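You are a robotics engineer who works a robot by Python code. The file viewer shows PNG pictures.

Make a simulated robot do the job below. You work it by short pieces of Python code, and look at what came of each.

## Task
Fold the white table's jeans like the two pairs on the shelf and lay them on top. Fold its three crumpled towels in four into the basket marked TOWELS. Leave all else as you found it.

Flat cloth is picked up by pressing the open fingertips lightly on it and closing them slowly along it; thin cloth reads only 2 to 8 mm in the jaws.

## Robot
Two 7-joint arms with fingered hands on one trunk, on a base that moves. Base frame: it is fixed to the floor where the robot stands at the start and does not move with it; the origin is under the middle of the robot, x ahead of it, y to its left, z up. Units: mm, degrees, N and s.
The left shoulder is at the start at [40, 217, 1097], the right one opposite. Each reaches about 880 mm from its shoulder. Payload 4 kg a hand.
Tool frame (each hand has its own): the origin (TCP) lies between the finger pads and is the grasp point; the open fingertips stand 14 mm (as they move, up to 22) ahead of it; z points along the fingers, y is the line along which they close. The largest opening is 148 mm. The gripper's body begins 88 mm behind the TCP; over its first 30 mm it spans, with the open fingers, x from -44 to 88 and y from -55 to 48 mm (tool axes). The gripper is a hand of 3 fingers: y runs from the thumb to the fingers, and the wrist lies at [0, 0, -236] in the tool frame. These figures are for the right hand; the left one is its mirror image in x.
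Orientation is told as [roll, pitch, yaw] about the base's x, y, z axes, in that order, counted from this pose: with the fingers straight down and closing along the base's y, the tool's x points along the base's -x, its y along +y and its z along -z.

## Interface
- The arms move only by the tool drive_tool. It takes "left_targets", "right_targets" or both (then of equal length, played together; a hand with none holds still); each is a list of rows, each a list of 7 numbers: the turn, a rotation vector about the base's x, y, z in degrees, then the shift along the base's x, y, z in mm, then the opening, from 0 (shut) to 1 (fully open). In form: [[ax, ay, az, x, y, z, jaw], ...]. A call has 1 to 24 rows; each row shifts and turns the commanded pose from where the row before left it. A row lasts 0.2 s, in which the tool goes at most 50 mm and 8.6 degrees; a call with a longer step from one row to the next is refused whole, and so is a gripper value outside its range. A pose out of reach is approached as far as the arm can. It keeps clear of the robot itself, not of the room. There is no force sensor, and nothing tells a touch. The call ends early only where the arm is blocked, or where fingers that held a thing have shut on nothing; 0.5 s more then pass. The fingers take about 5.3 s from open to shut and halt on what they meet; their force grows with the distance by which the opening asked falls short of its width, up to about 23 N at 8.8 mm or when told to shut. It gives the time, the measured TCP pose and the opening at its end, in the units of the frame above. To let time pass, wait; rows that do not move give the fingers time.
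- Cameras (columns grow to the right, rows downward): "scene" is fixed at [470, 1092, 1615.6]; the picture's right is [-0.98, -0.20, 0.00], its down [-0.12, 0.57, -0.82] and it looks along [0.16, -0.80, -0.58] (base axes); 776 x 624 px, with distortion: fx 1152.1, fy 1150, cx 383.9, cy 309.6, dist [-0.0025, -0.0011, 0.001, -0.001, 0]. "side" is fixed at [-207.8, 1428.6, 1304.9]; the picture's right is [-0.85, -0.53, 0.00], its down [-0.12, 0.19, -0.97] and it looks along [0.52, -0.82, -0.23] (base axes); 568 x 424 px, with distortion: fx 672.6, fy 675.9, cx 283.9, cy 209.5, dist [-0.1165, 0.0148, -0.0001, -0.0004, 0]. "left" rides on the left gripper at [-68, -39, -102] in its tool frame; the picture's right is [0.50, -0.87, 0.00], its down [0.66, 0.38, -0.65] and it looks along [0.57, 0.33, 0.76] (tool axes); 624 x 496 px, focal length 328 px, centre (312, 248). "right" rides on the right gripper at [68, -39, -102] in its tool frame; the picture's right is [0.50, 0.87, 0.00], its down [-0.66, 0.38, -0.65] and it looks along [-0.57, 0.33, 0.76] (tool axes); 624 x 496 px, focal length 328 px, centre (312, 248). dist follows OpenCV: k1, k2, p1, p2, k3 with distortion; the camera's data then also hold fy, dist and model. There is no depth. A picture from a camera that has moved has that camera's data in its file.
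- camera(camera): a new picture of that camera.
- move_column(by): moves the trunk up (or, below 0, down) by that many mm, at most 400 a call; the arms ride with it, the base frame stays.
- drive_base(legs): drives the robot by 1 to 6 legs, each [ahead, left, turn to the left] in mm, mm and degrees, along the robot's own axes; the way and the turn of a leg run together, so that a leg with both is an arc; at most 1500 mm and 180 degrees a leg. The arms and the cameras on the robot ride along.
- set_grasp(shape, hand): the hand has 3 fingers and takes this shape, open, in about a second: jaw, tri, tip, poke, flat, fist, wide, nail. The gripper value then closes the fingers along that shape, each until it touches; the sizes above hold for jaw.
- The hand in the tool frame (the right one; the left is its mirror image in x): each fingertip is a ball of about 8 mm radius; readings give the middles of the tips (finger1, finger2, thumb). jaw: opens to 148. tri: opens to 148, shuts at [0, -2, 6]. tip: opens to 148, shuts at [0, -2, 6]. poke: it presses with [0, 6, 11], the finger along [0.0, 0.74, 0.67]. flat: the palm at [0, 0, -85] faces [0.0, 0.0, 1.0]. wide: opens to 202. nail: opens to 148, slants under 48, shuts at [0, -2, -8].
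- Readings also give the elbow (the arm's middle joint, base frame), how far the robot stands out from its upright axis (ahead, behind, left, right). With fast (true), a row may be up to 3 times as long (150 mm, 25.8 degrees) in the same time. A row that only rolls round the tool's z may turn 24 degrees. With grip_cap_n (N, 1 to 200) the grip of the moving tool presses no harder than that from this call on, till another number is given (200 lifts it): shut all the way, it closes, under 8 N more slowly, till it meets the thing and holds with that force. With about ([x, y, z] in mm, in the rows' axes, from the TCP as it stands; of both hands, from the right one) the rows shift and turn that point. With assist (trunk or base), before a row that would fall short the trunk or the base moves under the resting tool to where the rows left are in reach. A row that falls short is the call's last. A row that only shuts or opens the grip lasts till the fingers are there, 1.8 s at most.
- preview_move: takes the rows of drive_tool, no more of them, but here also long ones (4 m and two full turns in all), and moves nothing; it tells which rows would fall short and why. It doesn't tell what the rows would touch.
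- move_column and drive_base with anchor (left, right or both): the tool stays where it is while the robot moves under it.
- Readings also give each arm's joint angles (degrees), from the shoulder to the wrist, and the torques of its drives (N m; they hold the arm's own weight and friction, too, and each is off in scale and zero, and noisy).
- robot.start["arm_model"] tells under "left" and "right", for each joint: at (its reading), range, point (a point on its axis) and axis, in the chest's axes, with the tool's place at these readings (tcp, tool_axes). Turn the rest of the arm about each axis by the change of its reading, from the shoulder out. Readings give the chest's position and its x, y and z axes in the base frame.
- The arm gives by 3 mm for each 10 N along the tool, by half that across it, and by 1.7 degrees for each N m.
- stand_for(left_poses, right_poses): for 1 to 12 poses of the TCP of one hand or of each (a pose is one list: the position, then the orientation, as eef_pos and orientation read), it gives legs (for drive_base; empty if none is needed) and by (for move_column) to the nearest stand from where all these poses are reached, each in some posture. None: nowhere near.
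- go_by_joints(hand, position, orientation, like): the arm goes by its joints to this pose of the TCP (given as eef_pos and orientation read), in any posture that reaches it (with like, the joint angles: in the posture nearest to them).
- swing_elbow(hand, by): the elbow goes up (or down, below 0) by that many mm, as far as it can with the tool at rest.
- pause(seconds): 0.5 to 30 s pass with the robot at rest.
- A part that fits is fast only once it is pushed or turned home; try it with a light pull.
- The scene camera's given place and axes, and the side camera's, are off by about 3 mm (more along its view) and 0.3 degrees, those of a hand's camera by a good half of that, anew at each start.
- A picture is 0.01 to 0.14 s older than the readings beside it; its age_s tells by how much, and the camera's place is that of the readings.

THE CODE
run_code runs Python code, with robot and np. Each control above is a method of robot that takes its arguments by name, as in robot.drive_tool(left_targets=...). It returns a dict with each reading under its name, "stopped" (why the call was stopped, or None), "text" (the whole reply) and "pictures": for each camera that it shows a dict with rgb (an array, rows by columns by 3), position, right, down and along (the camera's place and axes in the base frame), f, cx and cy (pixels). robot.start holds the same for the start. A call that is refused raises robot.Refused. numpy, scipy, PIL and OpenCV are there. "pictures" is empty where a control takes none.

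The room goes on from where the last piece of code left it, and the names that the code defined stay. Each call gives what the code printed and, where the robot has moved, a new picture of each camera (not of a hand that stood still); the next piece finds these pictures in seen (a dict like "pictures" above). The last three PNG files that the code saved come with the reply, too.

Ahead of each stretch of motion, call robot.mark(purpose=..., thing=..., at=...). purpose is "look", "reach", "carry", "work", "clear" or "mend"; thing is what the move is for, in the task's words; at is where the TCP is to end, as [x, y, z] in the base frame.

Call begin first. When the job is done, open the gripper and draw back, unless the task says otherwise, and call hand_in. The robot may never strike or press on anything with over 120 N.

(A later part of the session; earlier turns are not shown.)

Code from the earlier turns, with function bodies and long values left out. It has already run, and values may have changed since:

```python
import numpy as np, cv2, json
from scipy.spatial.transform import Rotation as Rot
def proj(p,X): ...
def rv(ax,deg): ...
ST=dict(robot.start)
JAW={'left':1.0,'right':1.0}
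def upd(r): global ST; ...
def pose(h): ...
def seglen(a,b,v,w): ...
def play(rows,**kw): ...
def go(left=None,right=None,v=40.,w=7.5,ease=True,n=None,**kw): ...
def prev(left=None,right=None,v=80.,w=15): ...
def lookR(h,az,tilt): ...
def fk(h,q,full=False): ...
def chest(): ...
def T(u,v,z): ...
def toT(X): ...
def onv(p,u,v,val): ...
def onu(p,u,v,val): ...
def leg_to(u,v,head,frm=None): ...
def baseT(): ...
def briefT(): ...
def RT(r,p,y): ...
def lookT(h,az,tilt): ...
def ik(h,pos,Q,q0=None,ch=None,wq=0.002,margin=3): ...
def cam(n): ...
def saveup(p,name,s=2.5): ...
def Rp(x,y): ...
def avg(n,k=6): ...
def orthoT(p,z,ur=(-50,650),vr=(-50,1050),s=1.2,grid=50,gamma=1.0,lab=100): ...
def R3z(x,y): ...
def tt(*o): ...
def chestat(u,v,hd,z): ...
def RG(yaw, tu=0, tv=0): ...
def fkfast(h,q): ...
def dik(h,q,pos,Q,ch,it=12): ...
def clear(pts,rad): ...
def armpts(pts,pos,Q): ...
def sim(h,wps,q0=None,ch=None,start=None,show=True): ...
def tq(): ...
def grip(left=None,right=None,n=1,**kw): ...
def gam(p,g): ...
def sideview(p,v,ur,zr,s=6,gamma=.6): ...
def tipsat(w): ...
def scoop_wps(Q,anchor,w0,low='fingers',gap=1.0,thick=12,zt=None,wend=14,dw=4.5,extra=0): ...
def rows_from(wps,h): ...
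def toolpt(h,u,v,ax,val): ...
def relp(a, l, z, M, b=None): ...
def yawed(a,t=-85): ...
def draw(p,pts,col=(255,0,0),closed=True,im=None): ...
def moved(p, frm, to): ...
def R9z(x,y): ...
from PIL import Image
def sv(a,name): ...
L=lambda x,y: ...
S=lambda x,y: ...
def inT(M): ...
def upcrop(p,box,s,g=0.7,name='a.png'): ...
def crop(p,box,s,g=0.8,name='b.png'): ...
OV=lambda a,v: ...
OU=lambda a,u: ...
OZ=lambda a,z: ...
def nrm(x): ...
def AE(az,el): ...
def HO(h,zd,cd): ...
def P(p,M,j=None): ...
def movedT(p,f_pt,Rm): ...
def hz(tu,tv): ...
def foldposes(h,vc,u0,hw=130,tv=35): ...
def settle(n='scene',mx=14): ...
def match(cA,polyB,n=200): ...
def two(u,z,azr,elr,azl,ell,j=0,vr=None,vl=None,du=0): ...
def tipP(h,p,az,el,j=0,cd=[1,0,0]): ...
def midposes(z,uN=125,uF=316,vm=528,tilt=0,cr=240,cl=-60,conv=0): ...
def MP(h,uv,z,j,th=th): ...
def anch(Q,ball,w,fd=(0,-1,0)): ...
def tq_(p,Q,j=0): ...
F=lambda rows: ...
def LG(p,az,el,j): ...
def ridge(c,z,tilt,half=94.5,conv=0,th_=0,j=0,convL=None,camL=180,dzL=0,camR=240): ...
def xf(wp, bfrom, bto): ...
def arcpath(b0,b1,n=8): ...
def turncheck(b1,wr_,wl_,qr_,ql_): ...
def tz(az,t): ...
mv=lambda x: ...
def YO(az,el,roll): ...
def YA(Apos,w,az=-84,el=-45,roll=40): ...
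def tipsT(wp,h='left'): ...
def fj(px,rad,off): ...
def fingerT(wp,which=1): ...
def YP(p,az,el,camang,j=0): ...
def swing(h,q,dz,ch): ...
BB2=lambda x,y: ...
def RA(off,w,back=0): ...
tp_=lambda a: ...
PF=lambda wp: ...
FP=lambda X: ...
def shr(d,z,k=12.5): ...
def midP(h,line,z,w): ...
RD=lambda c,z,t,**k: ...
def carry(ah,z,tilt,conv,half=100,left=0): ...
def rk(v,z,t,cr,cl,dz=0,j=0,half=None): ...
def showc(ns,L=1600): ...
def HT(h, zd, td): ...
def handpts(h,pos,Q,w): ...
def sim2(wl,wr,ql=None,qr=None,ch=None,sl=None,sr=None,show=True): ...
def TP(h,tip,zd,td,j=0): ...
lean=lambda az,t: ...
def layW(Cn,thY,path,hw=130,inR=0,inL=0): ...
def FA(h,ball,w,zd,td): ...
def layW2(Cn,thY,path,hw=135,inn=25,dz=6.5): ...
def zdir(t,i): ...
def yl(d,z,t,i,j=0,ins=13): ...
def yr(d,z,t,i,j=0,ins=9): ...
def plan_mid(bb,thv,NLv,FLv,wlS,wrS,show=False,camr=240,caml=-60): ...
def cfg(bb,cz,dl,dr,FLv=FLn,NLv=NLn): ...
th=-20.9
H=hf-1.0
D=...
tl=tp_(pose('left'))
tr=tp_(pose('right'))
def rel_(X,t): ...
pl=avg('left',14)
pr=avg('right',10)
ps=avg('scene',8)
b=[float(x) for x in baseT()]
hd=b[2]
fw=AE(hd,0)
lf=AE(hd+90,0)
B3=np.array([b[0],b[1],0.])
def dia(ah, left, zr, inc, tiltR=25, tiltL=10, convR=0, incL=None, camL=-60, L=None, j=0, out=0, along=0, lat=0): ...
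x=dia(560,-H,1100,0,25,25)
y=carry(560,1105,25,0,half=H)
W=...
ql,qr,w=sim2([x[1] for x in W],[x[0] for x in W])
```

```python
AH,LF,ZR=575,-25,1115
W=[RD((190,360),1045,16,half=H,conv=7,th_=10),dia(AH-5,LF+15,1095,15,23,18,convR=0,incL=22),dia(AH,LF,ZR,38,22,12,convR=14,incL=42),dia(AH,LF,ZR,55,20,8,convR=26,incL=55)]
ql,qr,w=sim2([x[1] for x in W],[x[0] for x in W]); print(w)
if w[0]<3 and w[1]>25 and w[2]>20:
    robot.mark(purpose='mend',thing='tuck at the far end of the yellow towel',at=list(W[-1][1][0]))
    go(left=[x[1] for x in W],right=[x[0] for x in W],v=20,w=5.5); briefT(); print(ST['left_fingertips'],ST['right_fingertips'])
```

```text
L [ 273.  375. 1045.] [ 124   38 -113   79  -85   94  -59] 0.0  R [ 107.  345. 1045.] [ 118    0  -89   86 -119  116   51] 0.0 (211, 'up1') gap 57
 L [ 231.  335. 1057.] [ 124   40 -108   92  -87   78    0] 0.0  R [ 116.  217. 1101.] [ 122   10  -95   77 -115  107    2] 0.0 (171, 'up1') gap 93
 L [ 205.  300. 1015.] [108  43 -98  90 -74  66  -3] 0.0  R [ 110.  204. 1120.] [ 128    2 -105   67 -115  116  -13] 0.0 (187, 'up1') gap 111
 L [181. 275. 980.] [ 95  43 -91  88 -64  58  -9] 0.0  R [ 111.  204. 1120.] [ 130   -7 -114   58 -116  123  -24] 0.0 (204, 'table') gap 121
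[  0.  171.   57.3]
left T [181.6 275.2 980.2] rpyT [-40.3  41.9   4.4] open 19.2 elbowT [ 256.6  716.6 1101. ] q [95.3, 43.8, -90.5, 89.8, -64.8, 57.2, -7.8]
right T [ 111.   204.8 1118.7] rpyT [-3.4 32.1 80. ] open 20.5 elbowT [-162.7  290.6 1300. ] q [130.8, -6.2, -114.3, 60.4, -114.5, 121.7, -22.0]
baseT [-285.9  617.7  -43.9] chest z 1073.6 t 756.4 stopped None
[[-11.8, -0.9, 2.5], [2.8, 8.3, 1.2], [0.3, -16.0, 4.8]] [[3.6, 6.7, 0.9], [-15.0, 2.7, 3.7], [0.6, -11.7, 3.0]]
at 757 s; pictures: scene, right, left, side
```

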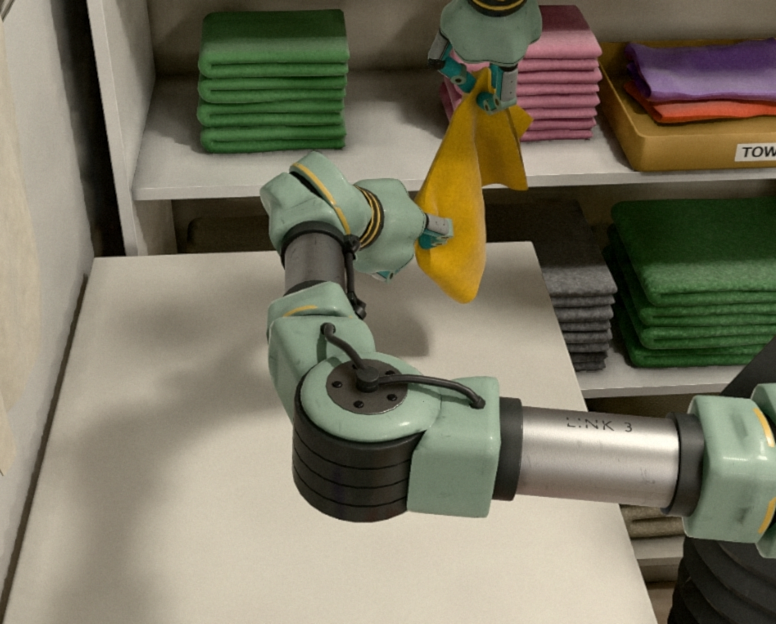

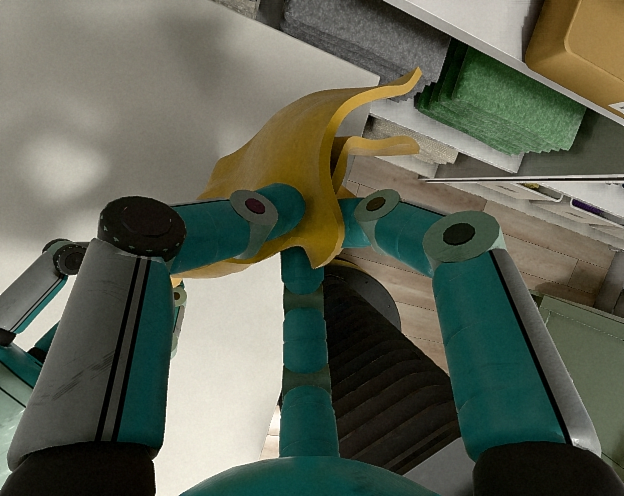

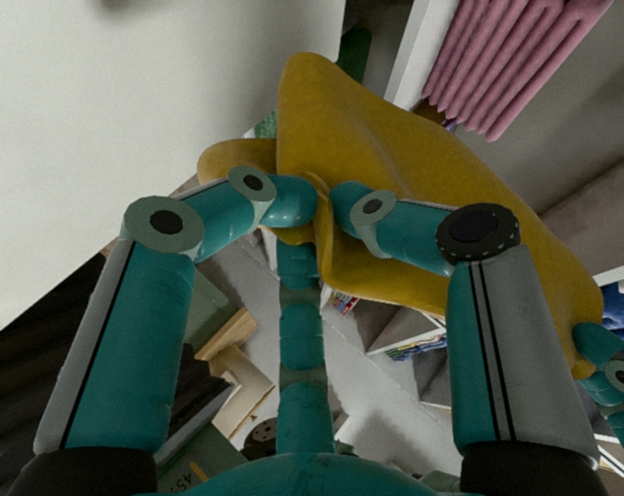

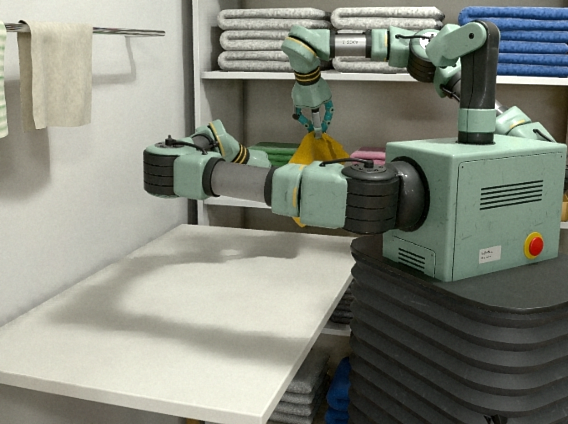

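```python
briefT(); print(ST['left_fingertips'],ST['right_fingertips'])
pl=avg('left',8); pr=avg('right',6); ps=avg('scene',5)
A=crop(pl,(180,30,624,400),2.3,0.6,'a.png'); B=crop(pr,(160,40,460,320),3.4,0.65,'b.png'); C=crop(ps,(380,30,560,320),3.6,0.8,'c.png')
```

```text
left T [181.6 275.2 980.2] rpyT [-40.3  41.9   4.4] open 19.2 elbowT [ 256.6  716.6 1101. ] q [95.3, 43.8, -90.5, 89.8, -64.8, 57.2, -7.8]
right T [ 111.   204.8 1118.7] rpyT [-3.4 32.1 80. ] open 20.5 elbowT [-162.7  290.6 1300. ] q [130.8, -6.2, -114.3, 60.4, -114.5, 121.7, -22.0]
baseT [-285.9  617.7  -43.9] chest z 1073.6 t 756.4 stopped None
[[-11.8, -0.9, 2.5], [2.8, 8.3, 1.2], [0.3, -16.0, 4.8]] [[3.6, 6.7, 0.9], [-15.0, 2.7, 3.7], [0.6, -11.7, 3.0]]
at 757 s; pictures: a.png, b.png, c.png
```

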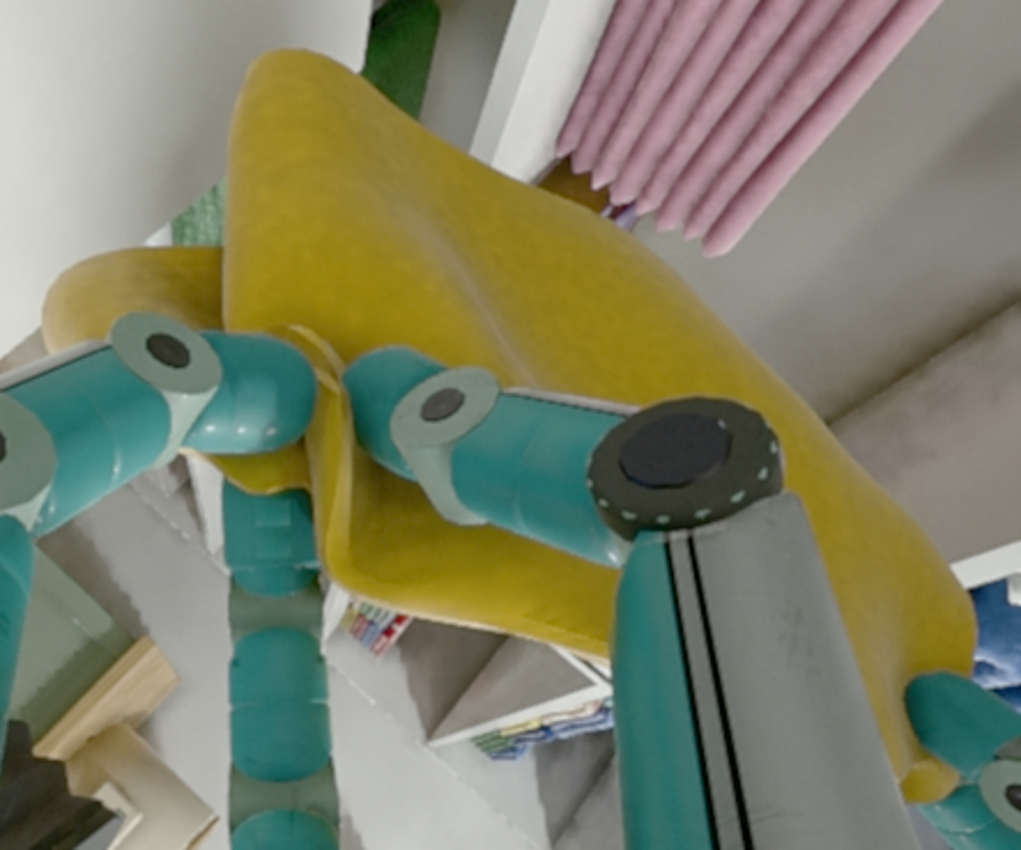

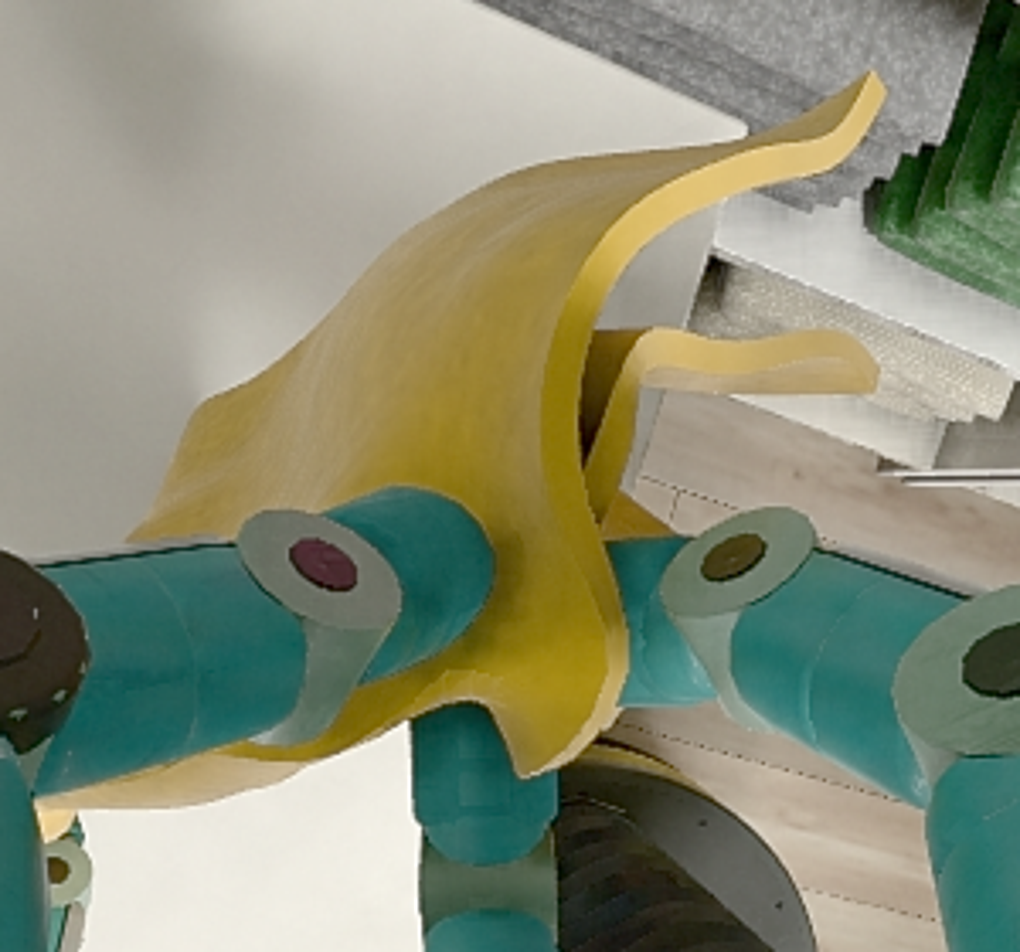

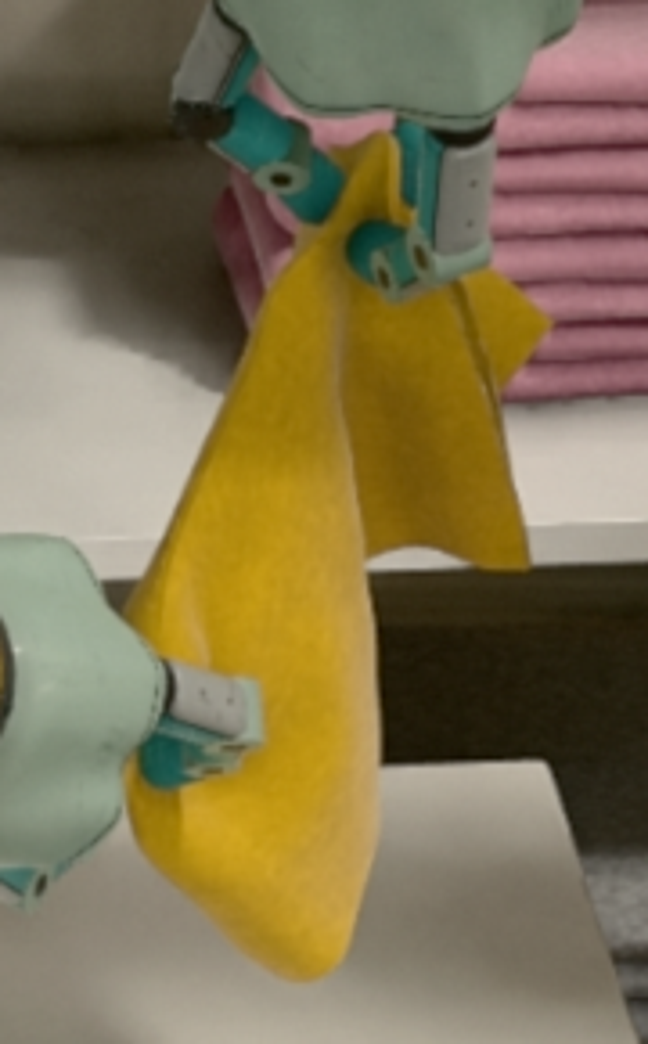

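```python
grip(left=0.40,n=2); briefT(); print(ST['left_fingertips'],ST['right_fingertips']); settle()
pl=avg('left',8); pr=avg('right',6); ps=avg('scene',5)
A=crop(pl,(130,0,624,400),2.1,0.6,'a.png'); B=crop(pr,(130,40,460,340),3.1,0.65,'b.png'); C=crop(ps,(380,30,560,340),3.4,0.8,'c.png')
```

```text
left T [180.5 274.3 979.9] rpyT [-40.4  41.9   4.4] open 49.3 elbowT [ 256.2  715.6 1100. ] q [95.2, 43.7, -90.5, 90.0, -64.8, 56.9, -7.5]
right T [ 111.1  204.6 1119.4] rpyT [-3.5 32.  79.9] open 20.5 elbowT [-162.7  290.6 1301. ] q [130.8, -6.2, -114.4, 60.2, -114.5, 121.7, -22.2]
baseT [-285.9  617.7  -43.9] chest z 1073.6 t 759.5 stopped None
[[-26.7, 14.3, 6.4], [27.6, 16.8, 6.4], [0.0, -32.3, 5.5]] [[3.6, 6.7, 0.9], [-15.0, 2.7, 3.7], [0.6, -11.7, 3.0]]
still after 1
at 760 s; pictures: scene, left, side, a.png, b.png, c.png
```

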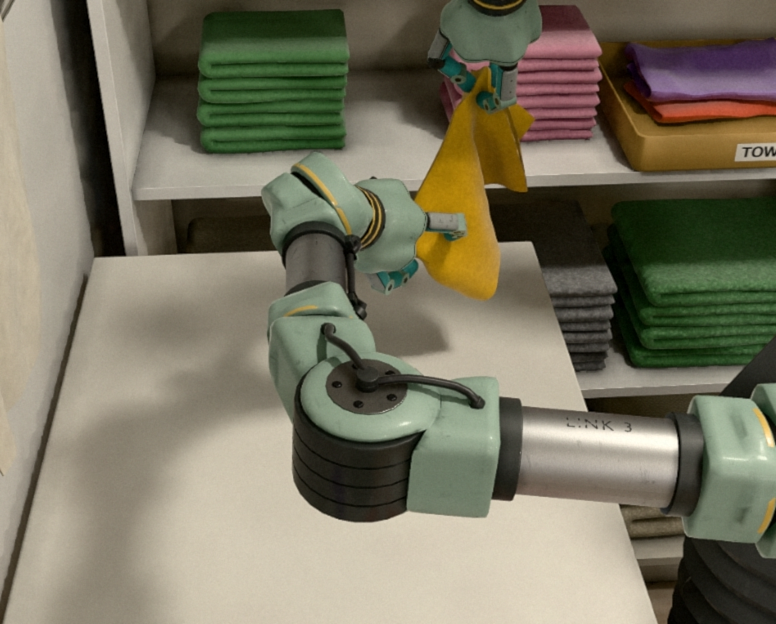

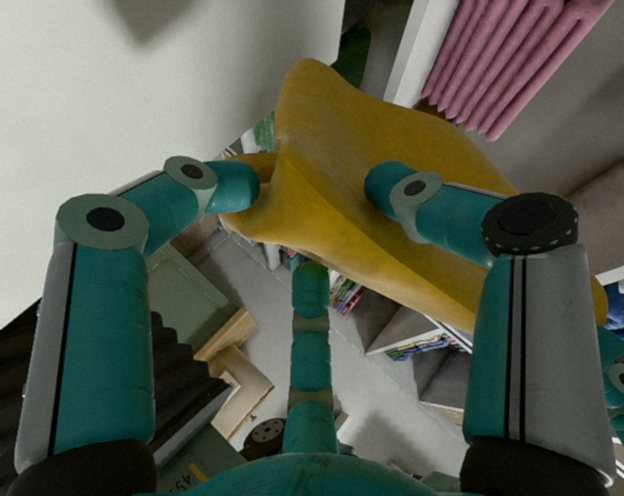

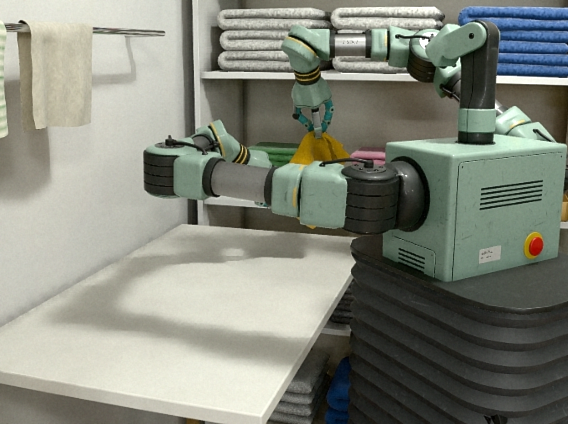

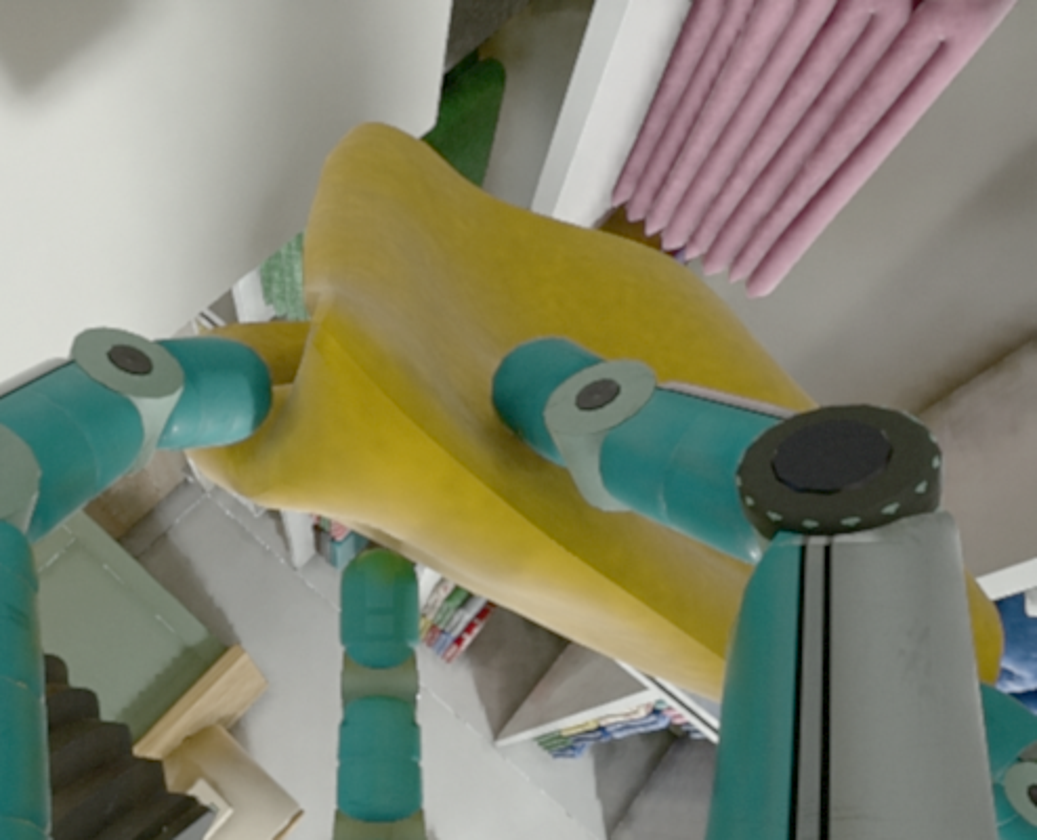

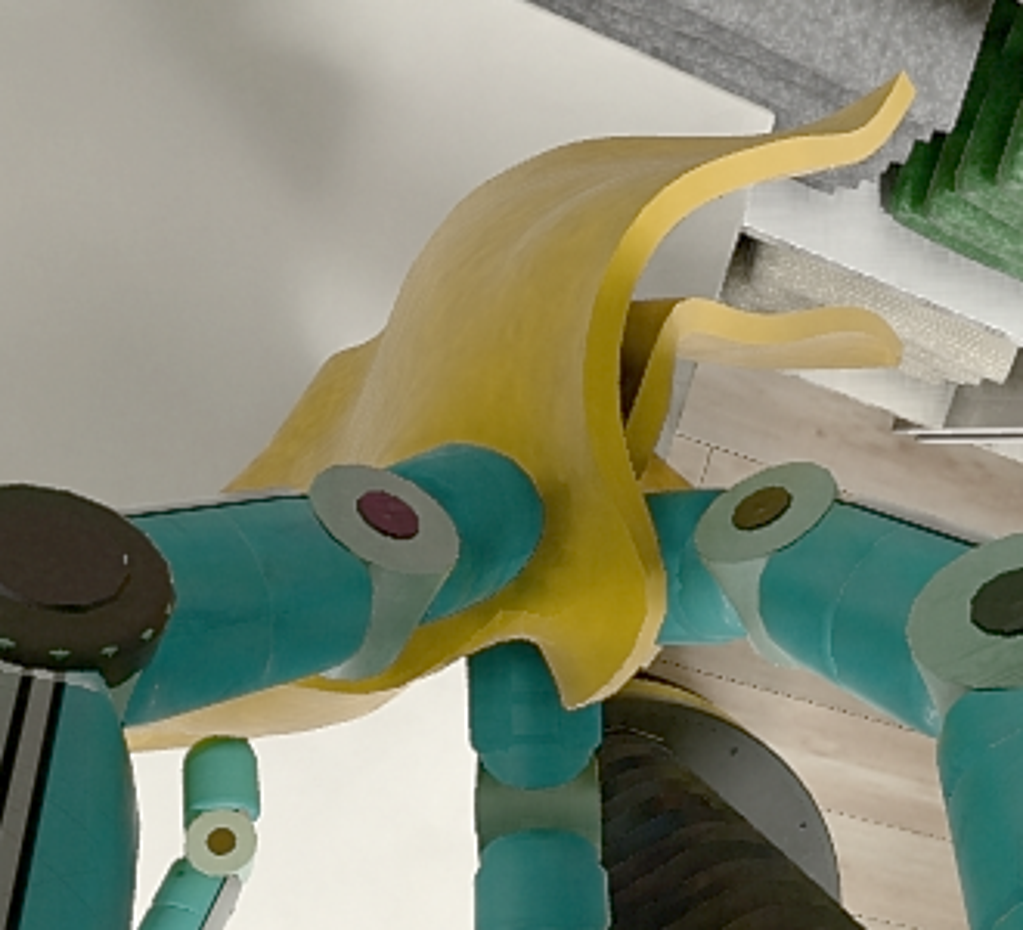

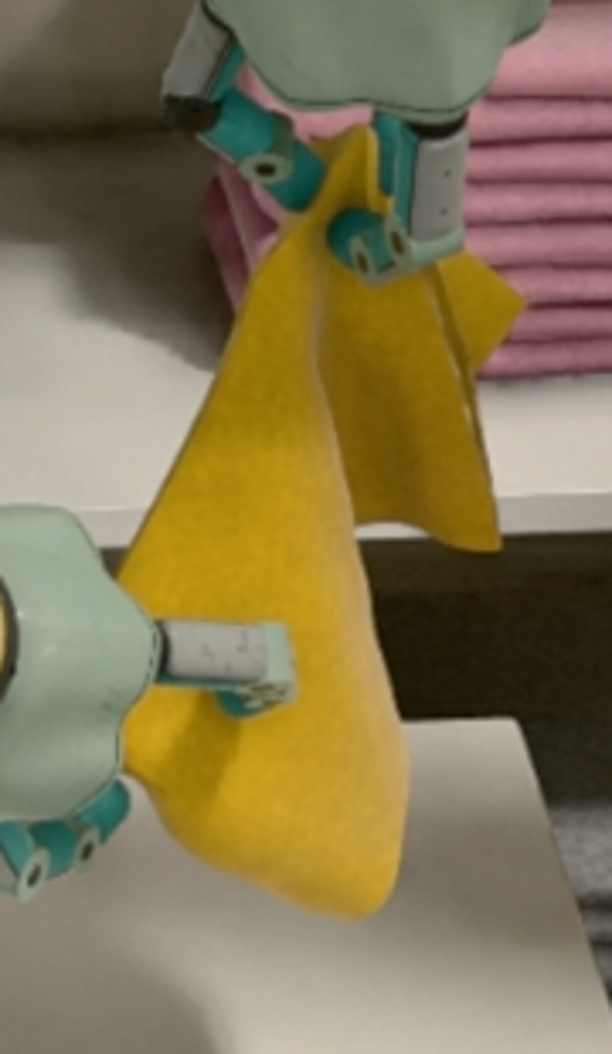

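```python
pd=avg('side',10); D=crop(pd,(255,110,385,240),7.5,0.8,'b.png')
A=crop(pl,(200,40,420,300),4.4,0.6,'a.png')
pL=pose('left')
tool=lambda X:np.round(pL[1].T@(T(*X)-pL[0]),0)
def A0(x,y): return (pl,130+(x+0.5)/2.1-0.5,(y+0.5)/2.1-0.5)
for nm,obs in [('backfar',[A0(375,125),B(335,355)]),('backfar2',[A0(345,140),B(335,355)]),('frontfar a',[A0(230,325),C(365,915)]),('frontfar b',[A0(195,455),C(365,915)]),('frontfar c',[A0(195,455),C(405,760)]),('end',[A0(322,300),C(125,770)]),('end2',[A0(322,300),B(228,490)]),('tuck',[A0(262,505),C(175,840)])]:
    X,e=tt(*obs); print(nm,X,e,'tool',tool(X))
# epipolar lines of scene points in the left picture
im=Image.open('a.png').convert('RGB'); from PIL import ImageDraw; dr=ImageDraw.Draw(im)
for c,col in (((365,915),'red'),((125,770),'blue'),((175,840),'green'),((407,760),'magenta')):
    pts=[proj(pl,T(*OZ(C(*c),z)))[0] for z in range(840,1040,10)]
    for z,p in zip(range(840,1040,10),pts):
        x,y=(p[0]-200)*4.4,(p[1]-40)*4.4; dr.ellipse([x-3,y-3,x+3,y+3],fill=col)
        if z%20==0: dr.text((x+5,y),str(z),fill=col)
im.save('a.png')
```

```text
backfar [147.7 169.8 889. ] [2.9, 2.9] tool [-30. -16. 138.]
backfar2 [145.1 172.8 882.7] [7.3, 7.3] tool [-33.  -9. 141.]
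frontfar a [ 96.7 234.3 875.4] [2.7, 2.7] tool [ -5.  62. 125.]
frontfar b [104.6 279.6 907.6] [3.2, 3.2] tool [ 8. 76. 72.]
frontfar c [ 98.9 268.1 929.8] [22.3, 22.3] tool [27. 60. 70.]
end [180.3 251.9 943.5] [0.7, 0.7] tool [-23.   1.  36.]
end2 [161.9 227.7 928.3] [11.9, 11.9] tool [-18.   0.  70.]
tuck [167.5 294.5 954.7] [7.8, 7.8] tool [-8. 33.  6.]
at 760 s; pictures: b.png, a.png
```

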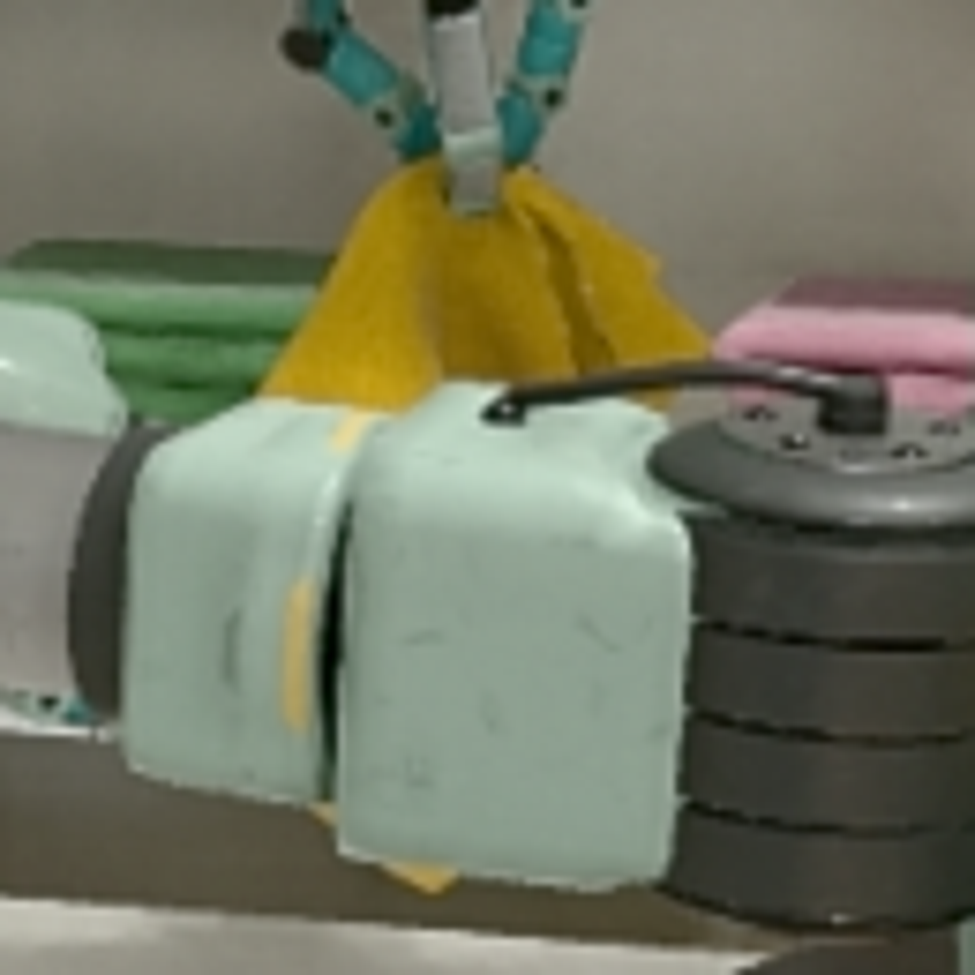

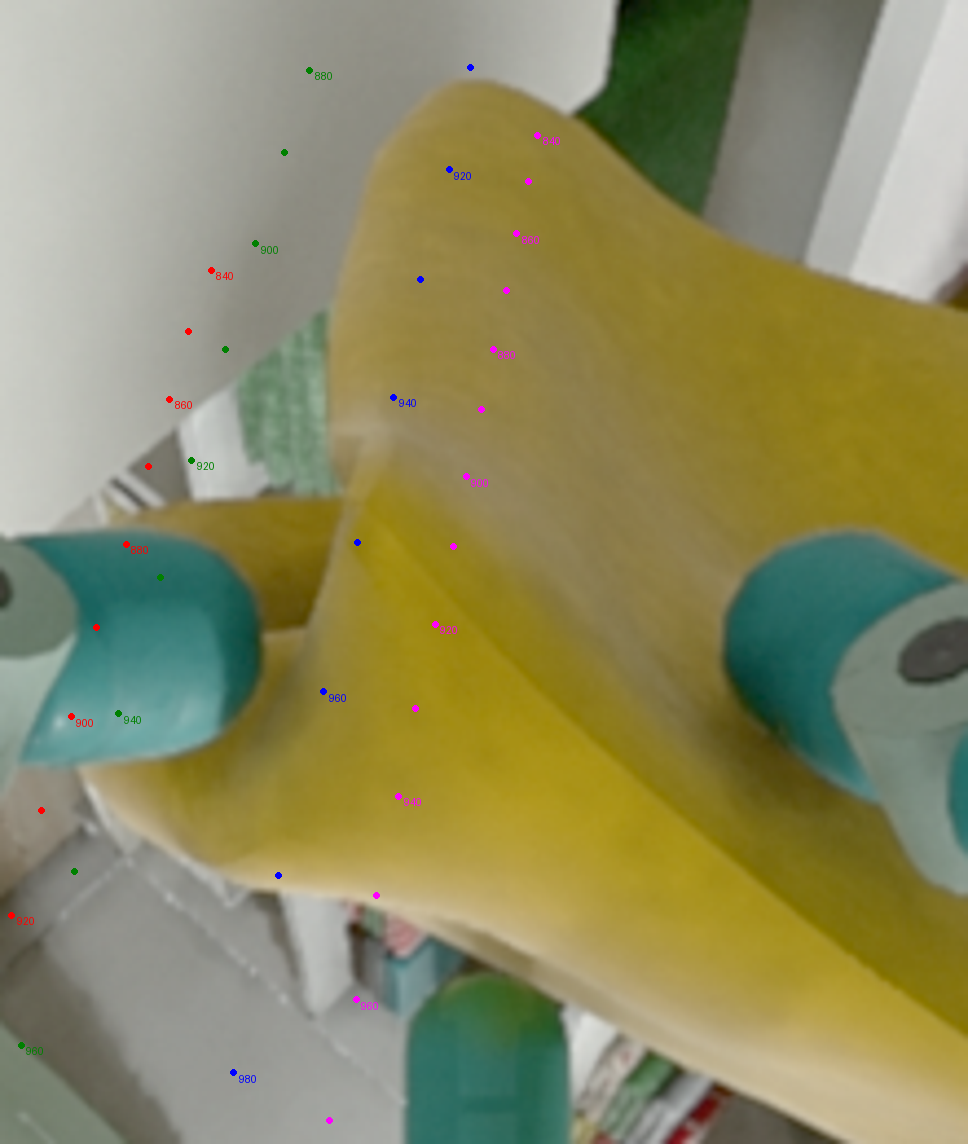

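```python
plA=pl; AA=A; pL0=pose('left')
Ee=pL0[1]@np.array([-0.866,0.5,0]); Ss=pL0[1]@np.array([0.5,0.866,0]); Zz=pL0[1][:,2]
esz=lambda X:np.round([(T(*X)-pL0[0])@k for k in (Ee,Ss,Zz)],0)
QJ=np.c_[np.cross(Ss,Zz),Ss,Zz]
def JW(e,s,z,w,Q=None): 
    Q=QJ if Q is None else Q
    return (pL0[0]+e*Ee+s*Ss+z*Zz-Q@np.array([0,-(8+w/2)/4,6.]),Q,w/148)   # (e,s,z): middle between thumb and finger line
print(np.degrees(Rot.from_matrix(QJ@pL0[1].T).magnitude()))
pR=pose('right'); wl=[JW(-4,3,-8,72)]
ql,qr,w=sim2(wl+[JW(0,7,45,72)],[(pR[0],pR[1],0)]*2); print(w)
if w[0]<3:
    go(left=wl,v=8,w=6,n=6); briefT(); settle()
    pl=avg('left',10); A=crop(pl,(180,0,460,320),3.5,0.6,'a.png'); ps=avg('scene',5); C=crop(ps,(380,30,560,340),3.4,0.8,'c.png')
```

```text
30.00072778082738
 L [174. 291. 990.] [ 99  46 -95  93 -61  55  22] 0.1  R [ 111.  205. 1119.] [ 130   -7 -115   59 -115  122  -23] 0.0 (208, 'table') gap 88
 L [148. 258. 956.] [ 96  41 -96  93 -63  48  27] 0.0  R [ 111.  205. 1119.] [ 130   -7 -115   59 -115  122  -23] 0.0 (180, 'table') gap 90
[  0.1 180.   88.4]
left T [173.9 290.9 990. ] rpyT [-8.  55.1 46.2] open 72.0 elbowT [ 255.7  732.4 1115. ] q [98.9, 46.1, -94.2, 93.7, -61.7, 55.2, 23.1]
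right T [ 111.1  204.5 1119.3] rpyT [-3.5 32.  79.9] open 20.5 elbowT [-162.7  290.6 1300. ] q [130.8, -6.2, -114.4, 60.2, -114.5, 121.7, -22.2]
baseT [-285.9  617.7  -43.9] chest z 1073.6 t 762.4 stopped None
still after 2
at 763 s; pictures: scene, left, side, a.png, c.png
```

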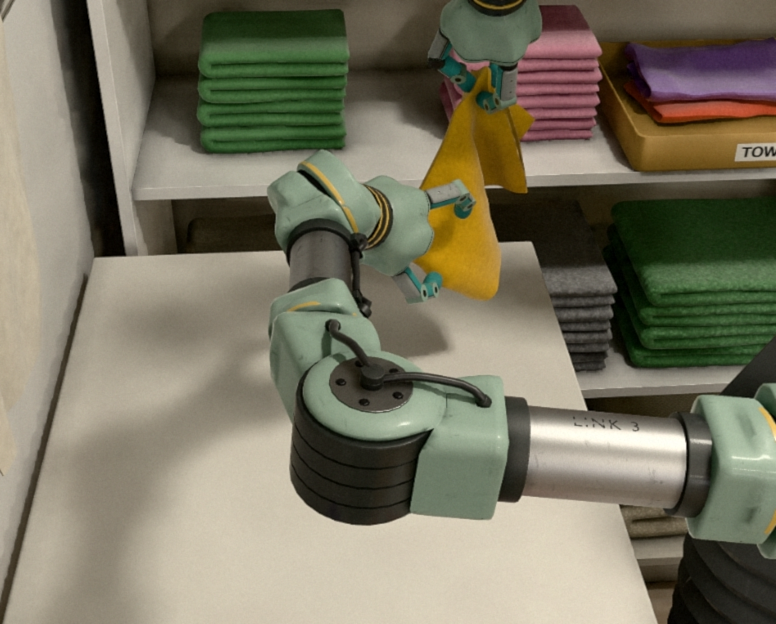

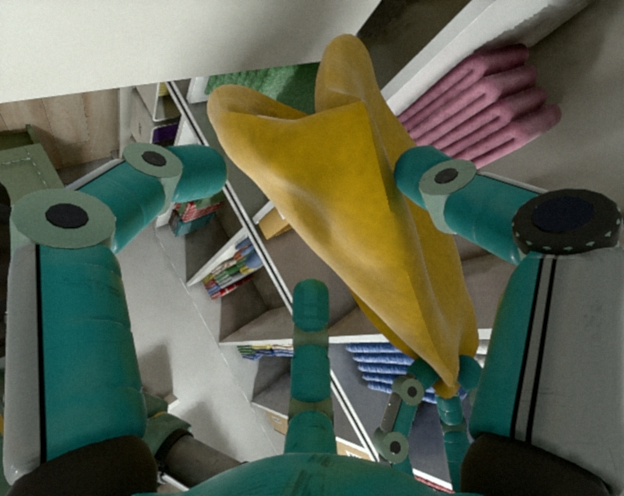

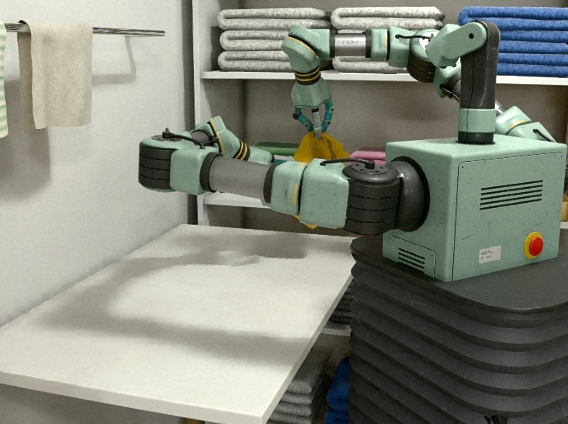

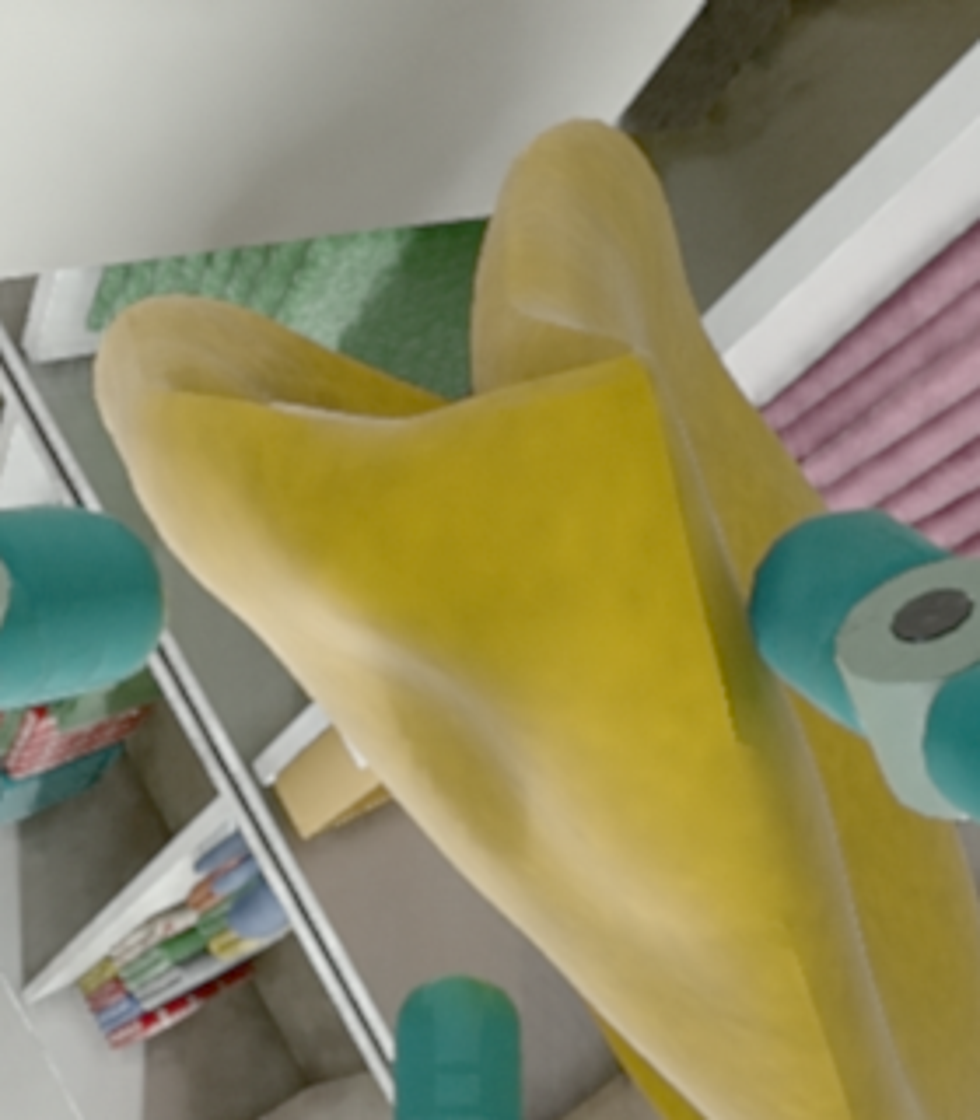

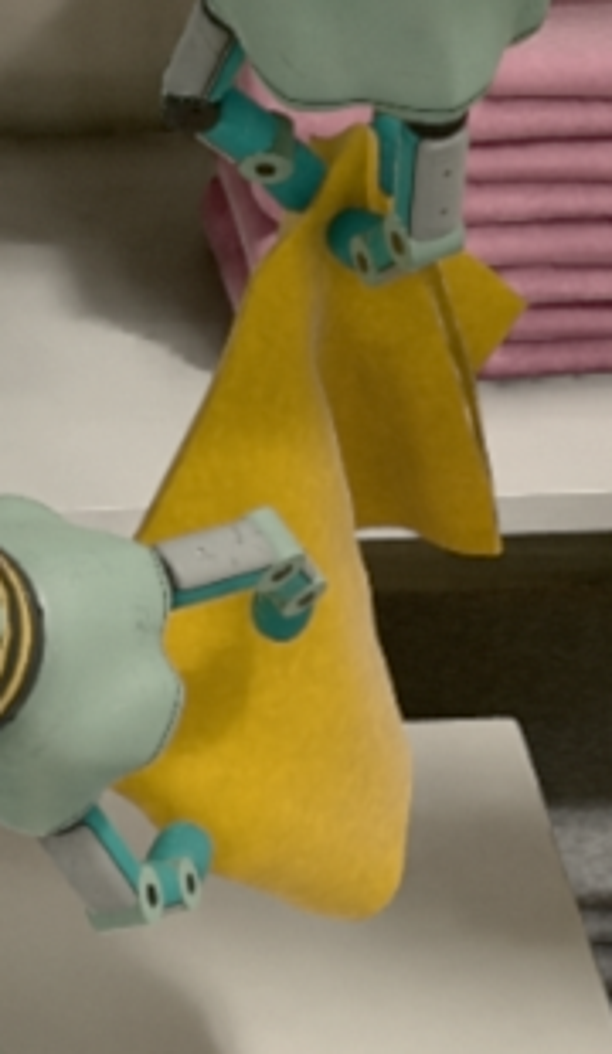

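```python
def show(nm,*o):
    X,e=tt(*o); print(nm,X,e,'esz',esz(X)); return X
Xe=show('crease end',AA(380,445),A(642,356))
Xb=show('back corner',AA(478,80),A(580,120)); show('back corner+r',AA(478,80),A(580,120),B(335,355))
Xs=show('back shoulder',AA(335,432),A(515,300))
Xf=show('front corner',A(170,297),C(365,915)); show('front corner+side',A(170,297),C(365,915),D(440,890)); show('fc2',A(170,297),D(440,890)); show('bc side',A(580,120),D(440,890))
Bf=A
print('crease'); 
for c in [(420,520),(520,620),(650,740),(800,870),(960,1015)]:
    X,e=match(AA(*c),[(642,358),(680,520),(735,735),(800,970),(850,1120)]); print(X,e,esz(X))
print('far edge toward front')
for c in [(350,520),(305,630),(265,730)]:
    X,e=match(AA(*c),[(642,356),(520,385),(400,420),(280,408),(170,395),(120,400)]); print(X,e,esz(X))
Bf=C
for c in [(520,385),(400,420),(280,408),(170,395),(100,370)]:
    X,e=match(A(*c),[(115,785),(160,830),(215,868),(300,905),(365,915),(400,880)]); print('scene',c,X,e,esz(X))
print('right tip',esz(tp_(pose('right'))))
```

```text
crease end [204.6 265.6 958.4] [1.1, 1.1] esz [ 24. -23.   7.]
back corner [138.9 163.3 880.1] [1.7, 1.7] esz [ 19. -25. 152.]
back corner+r [146.7 169.6 885.4] [2.6, 2.9, 3.8] esz [ 21. -28. 141.]
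back shoulder [180.9 252.5 938.1] [0.8, 0.8] esz [ 25. -10.  38.]
front corner [ 98.6 241.5 876.3] [0.9, 0.9] esz [ 39.  54. 119.]
front corner+side [105.5 249.  882.2] [2.4, 5.6, 4.0] esz [ 40.  53. 107.]
fc2 [109.6 249.4 882.5] [0.1, 0.1] esz [ 41.  50. 105.]
bc side [131.6 150.4 863. ] [7.6, 7.6] esz [ 25. -26. 174.]
crease
[204.2 268.  964. ] [0.1, 0.1] [ 20. -21.   3.]
[200.1 267.4 974.3] [0.1, 0.1] [ 10. -19.  -1.]
[194.1 265.4 987.1] [0.2, 0.2] [ -4. -17.  -4.]
[ 186.5  262.3 1002.6] [0.2, 0.2] [-21. -14.  -7.]
[ 179.   260.  1021.1] [0.0, 0.0] [-40. -11. -13.]
far edge toward front
[192.2 265.4 953.5] [0.0, 0.0] [ 23. -12.  16.]
[166.3 264.9 943.7] [1.7, 1.7] [20.  9. 33.]
[225.5 296.1 973.9] [3.9, 3.9] [ 32. -22. -32.]
scene (520, 385) [184.9 264.3 948.8] [1.7, 1.7] [23. -7. 22.]
scene (400, 420) [179.9 277.5 948.2] [0.0, 0.0] [27.  5. 16.]
scene (280, 408) [167.1 282.3 937.1] [0.0, 0.0] [33. 19. 25.]
scene (170, 395) [144.7 281.3 920.2] [0.0, 0.0] [38. 38. 45.]
scene (100, 370) [109.2 268.2 895.3] [1.7, 1.7] [38. 60. 85.]
right tip [-168.    0.    6.]
at 763 s; pictures: none, as the robot has not moved
```

```python
a_=np.radians(28); Z2=np.cos(a_)*Zz+np.sin(a_)*Ss; S2=np.cos(a_)*Ss-np.sin(a_)*Zz; Q2=np.c_[np.cross(S2,Z2),S2,Z2]
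def CP(w,depth=19):
    e=2-16*w/60; s=np.interp(e,[-21,-4,10],[-14,-17,-19]); z=np.interp(e,[-21,-4,10],[-7,-4,-1])
    return JW(e,s+depth*np.sin(a_),z+depth*np.cos(a_),w,Q2)
pR=pose('right')
ql,qr,w=sim2([CP(60),CP(0)],[(pR[0],pR[1],0)]*2); print(w)
if w[0]<3 and w[2]>20:
    go(left=[CP(60)],v=8,w=5.5); briefT()
    pl=avg('left',4); A=crop(pl,(180,40,460,340),3.5,0.6,'a.png')
```

```text
L [175. 267. 991.] [ 97  22 -99  45 -60 111 -23] 0.1  R [ 111.  205. 1119.] [ 130   -7 -115   59 -115  122  -23] 0.0 (182, 'wall') gap 85
 L [186. 264. 975.] [  95   20 -100   38  -62  115  -29] 0.1  R [ 111.  205. 1119.] [ 130   -7 -115   59 -115  122  -23] 0.0 (171, 'wall') gap 118
[  0.1 171.   84.6]
left T [175.7 267.  990.7] rpyT [19.3 55.1 45.9] open 59.5 elbowT [ 221.6  593.5 1114. ] q [97.1, 23.5, -97.6, 47.6, -60.0, 109.2, -21.2]
right T [ 111.   204.7 1119.4] rpyT [-3.5 32.1 79.9] open 20.5 elbowT [-162.7  290.6 1301. ] q [130.9, -6.3, -114.3, 60.2, -114.5, 121.8, -22.1]
baseT [-285.9  617.7  -43.9] chest z 1073.6 t 765.5 stopped None
at 766 s; pictures: scene, left, side, a.png
```

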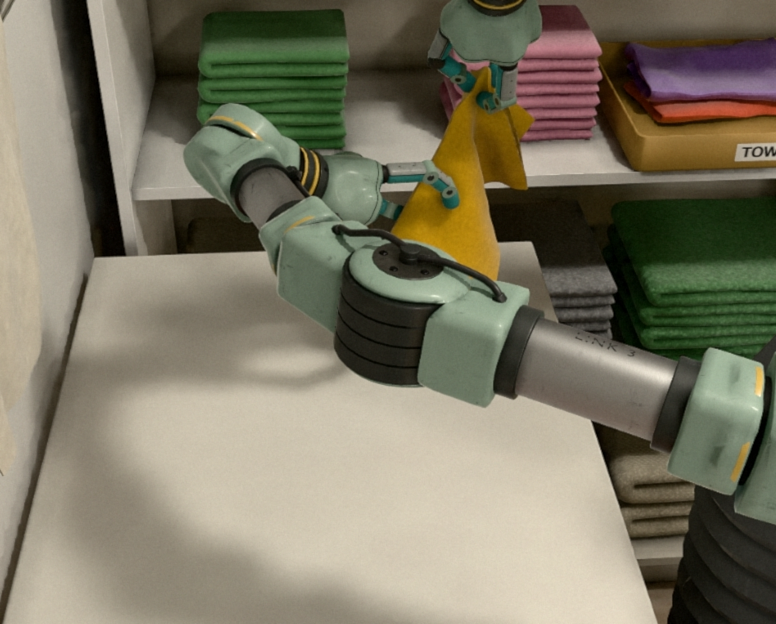

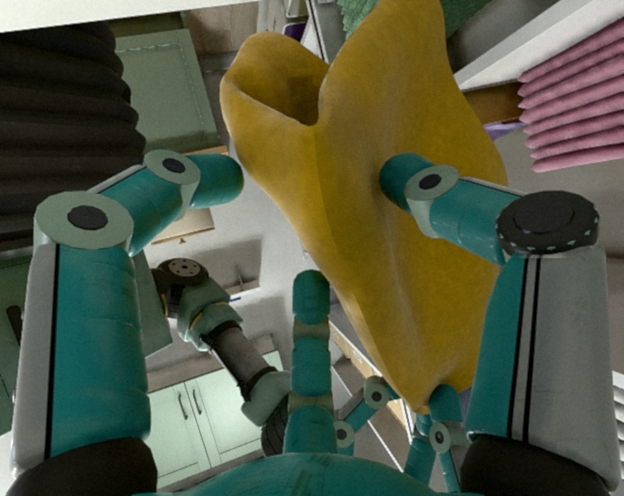

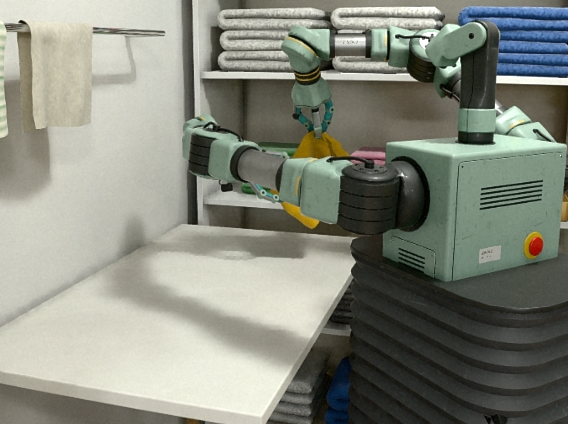

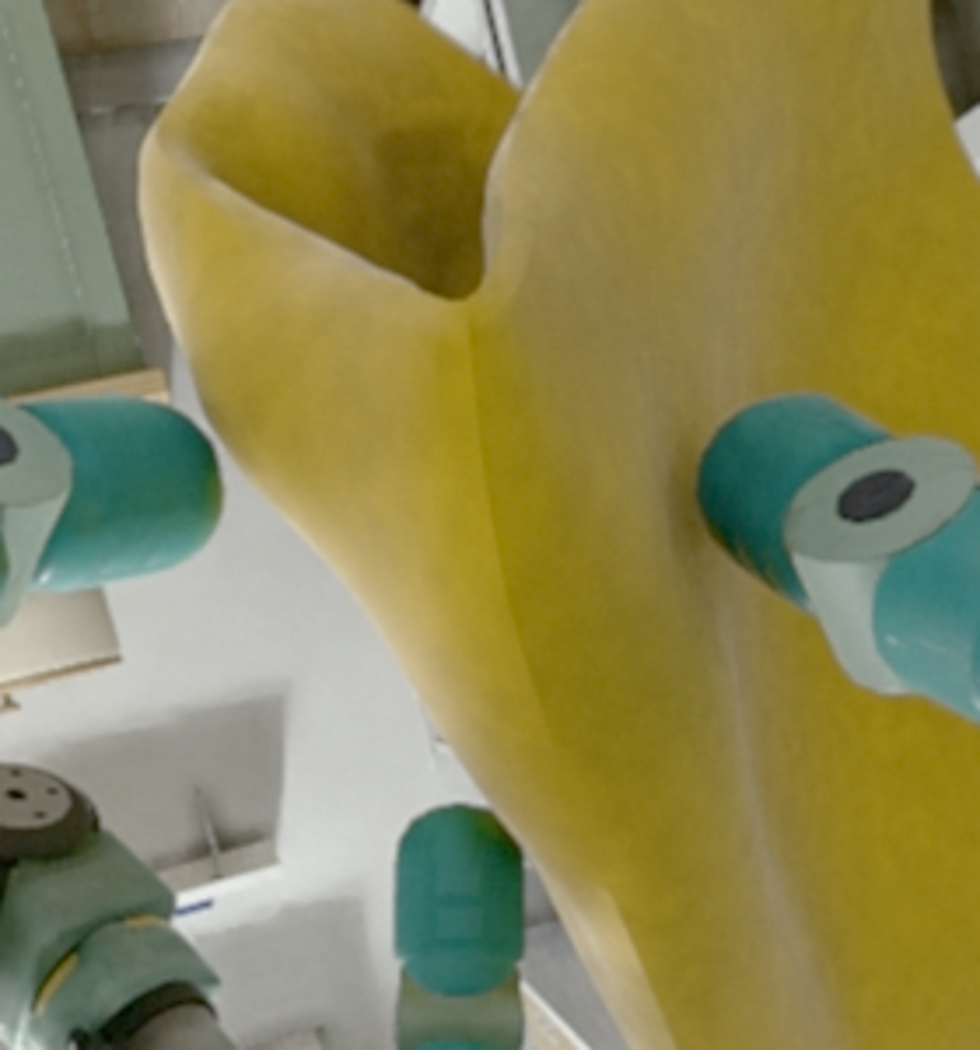

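```python
wps=[CP(w,20) for w in np.linspace(55,5,11)]; wps[-1]=(wps[-1][0],wps[-1][1],0.0)
upd(robot.drive_tool(left_targets=F(rows_from(wps,'left')))); JAW['left']=0.0
grip(left=0.0,n=1); briefT(); print(ST['left_fingertips'],ST['right_fingertips'])
print(np.linalg.norm(tp_(pose('left'))-tp_(pose('right'))))
pl=avg('left',6); A=crop(pl,(180,0,460,340),3.2,0.6,'a.png')
```

```text
left T [183.3 263.3 976.6] rpyT [19.2 55.1 45.7] open 20.2 elbowT [ 217.7  583.1 1105. ] q [95.8, 21.9, -98.3, 43.2, -61.0, 111.5, -24.9]
right T [ 111.4  204.8 1118.4] rpyT [-3.4 32.  80. ] open 20.5 elbowT [-161.7  290.4 1300. ] q [130.8, -6.3, -114.3, 60.3, -114.5, 121.7, -22.1]
baseT [-285.9  617.7  -43.9] chest z 1073.6 t 769.3 stopped None
[[-6.0, 5.6, 2.0], [4.1, 4.9, 0.6], [-0.6, -17.5, 4.6]] [[3.6, 6.7, 0.9], [-15.0, 2.7, 3.7], [0.6, -12.4, 2.8]]
166.4619047842305
at 771 s; pictures: scene, left, side, a.png
```

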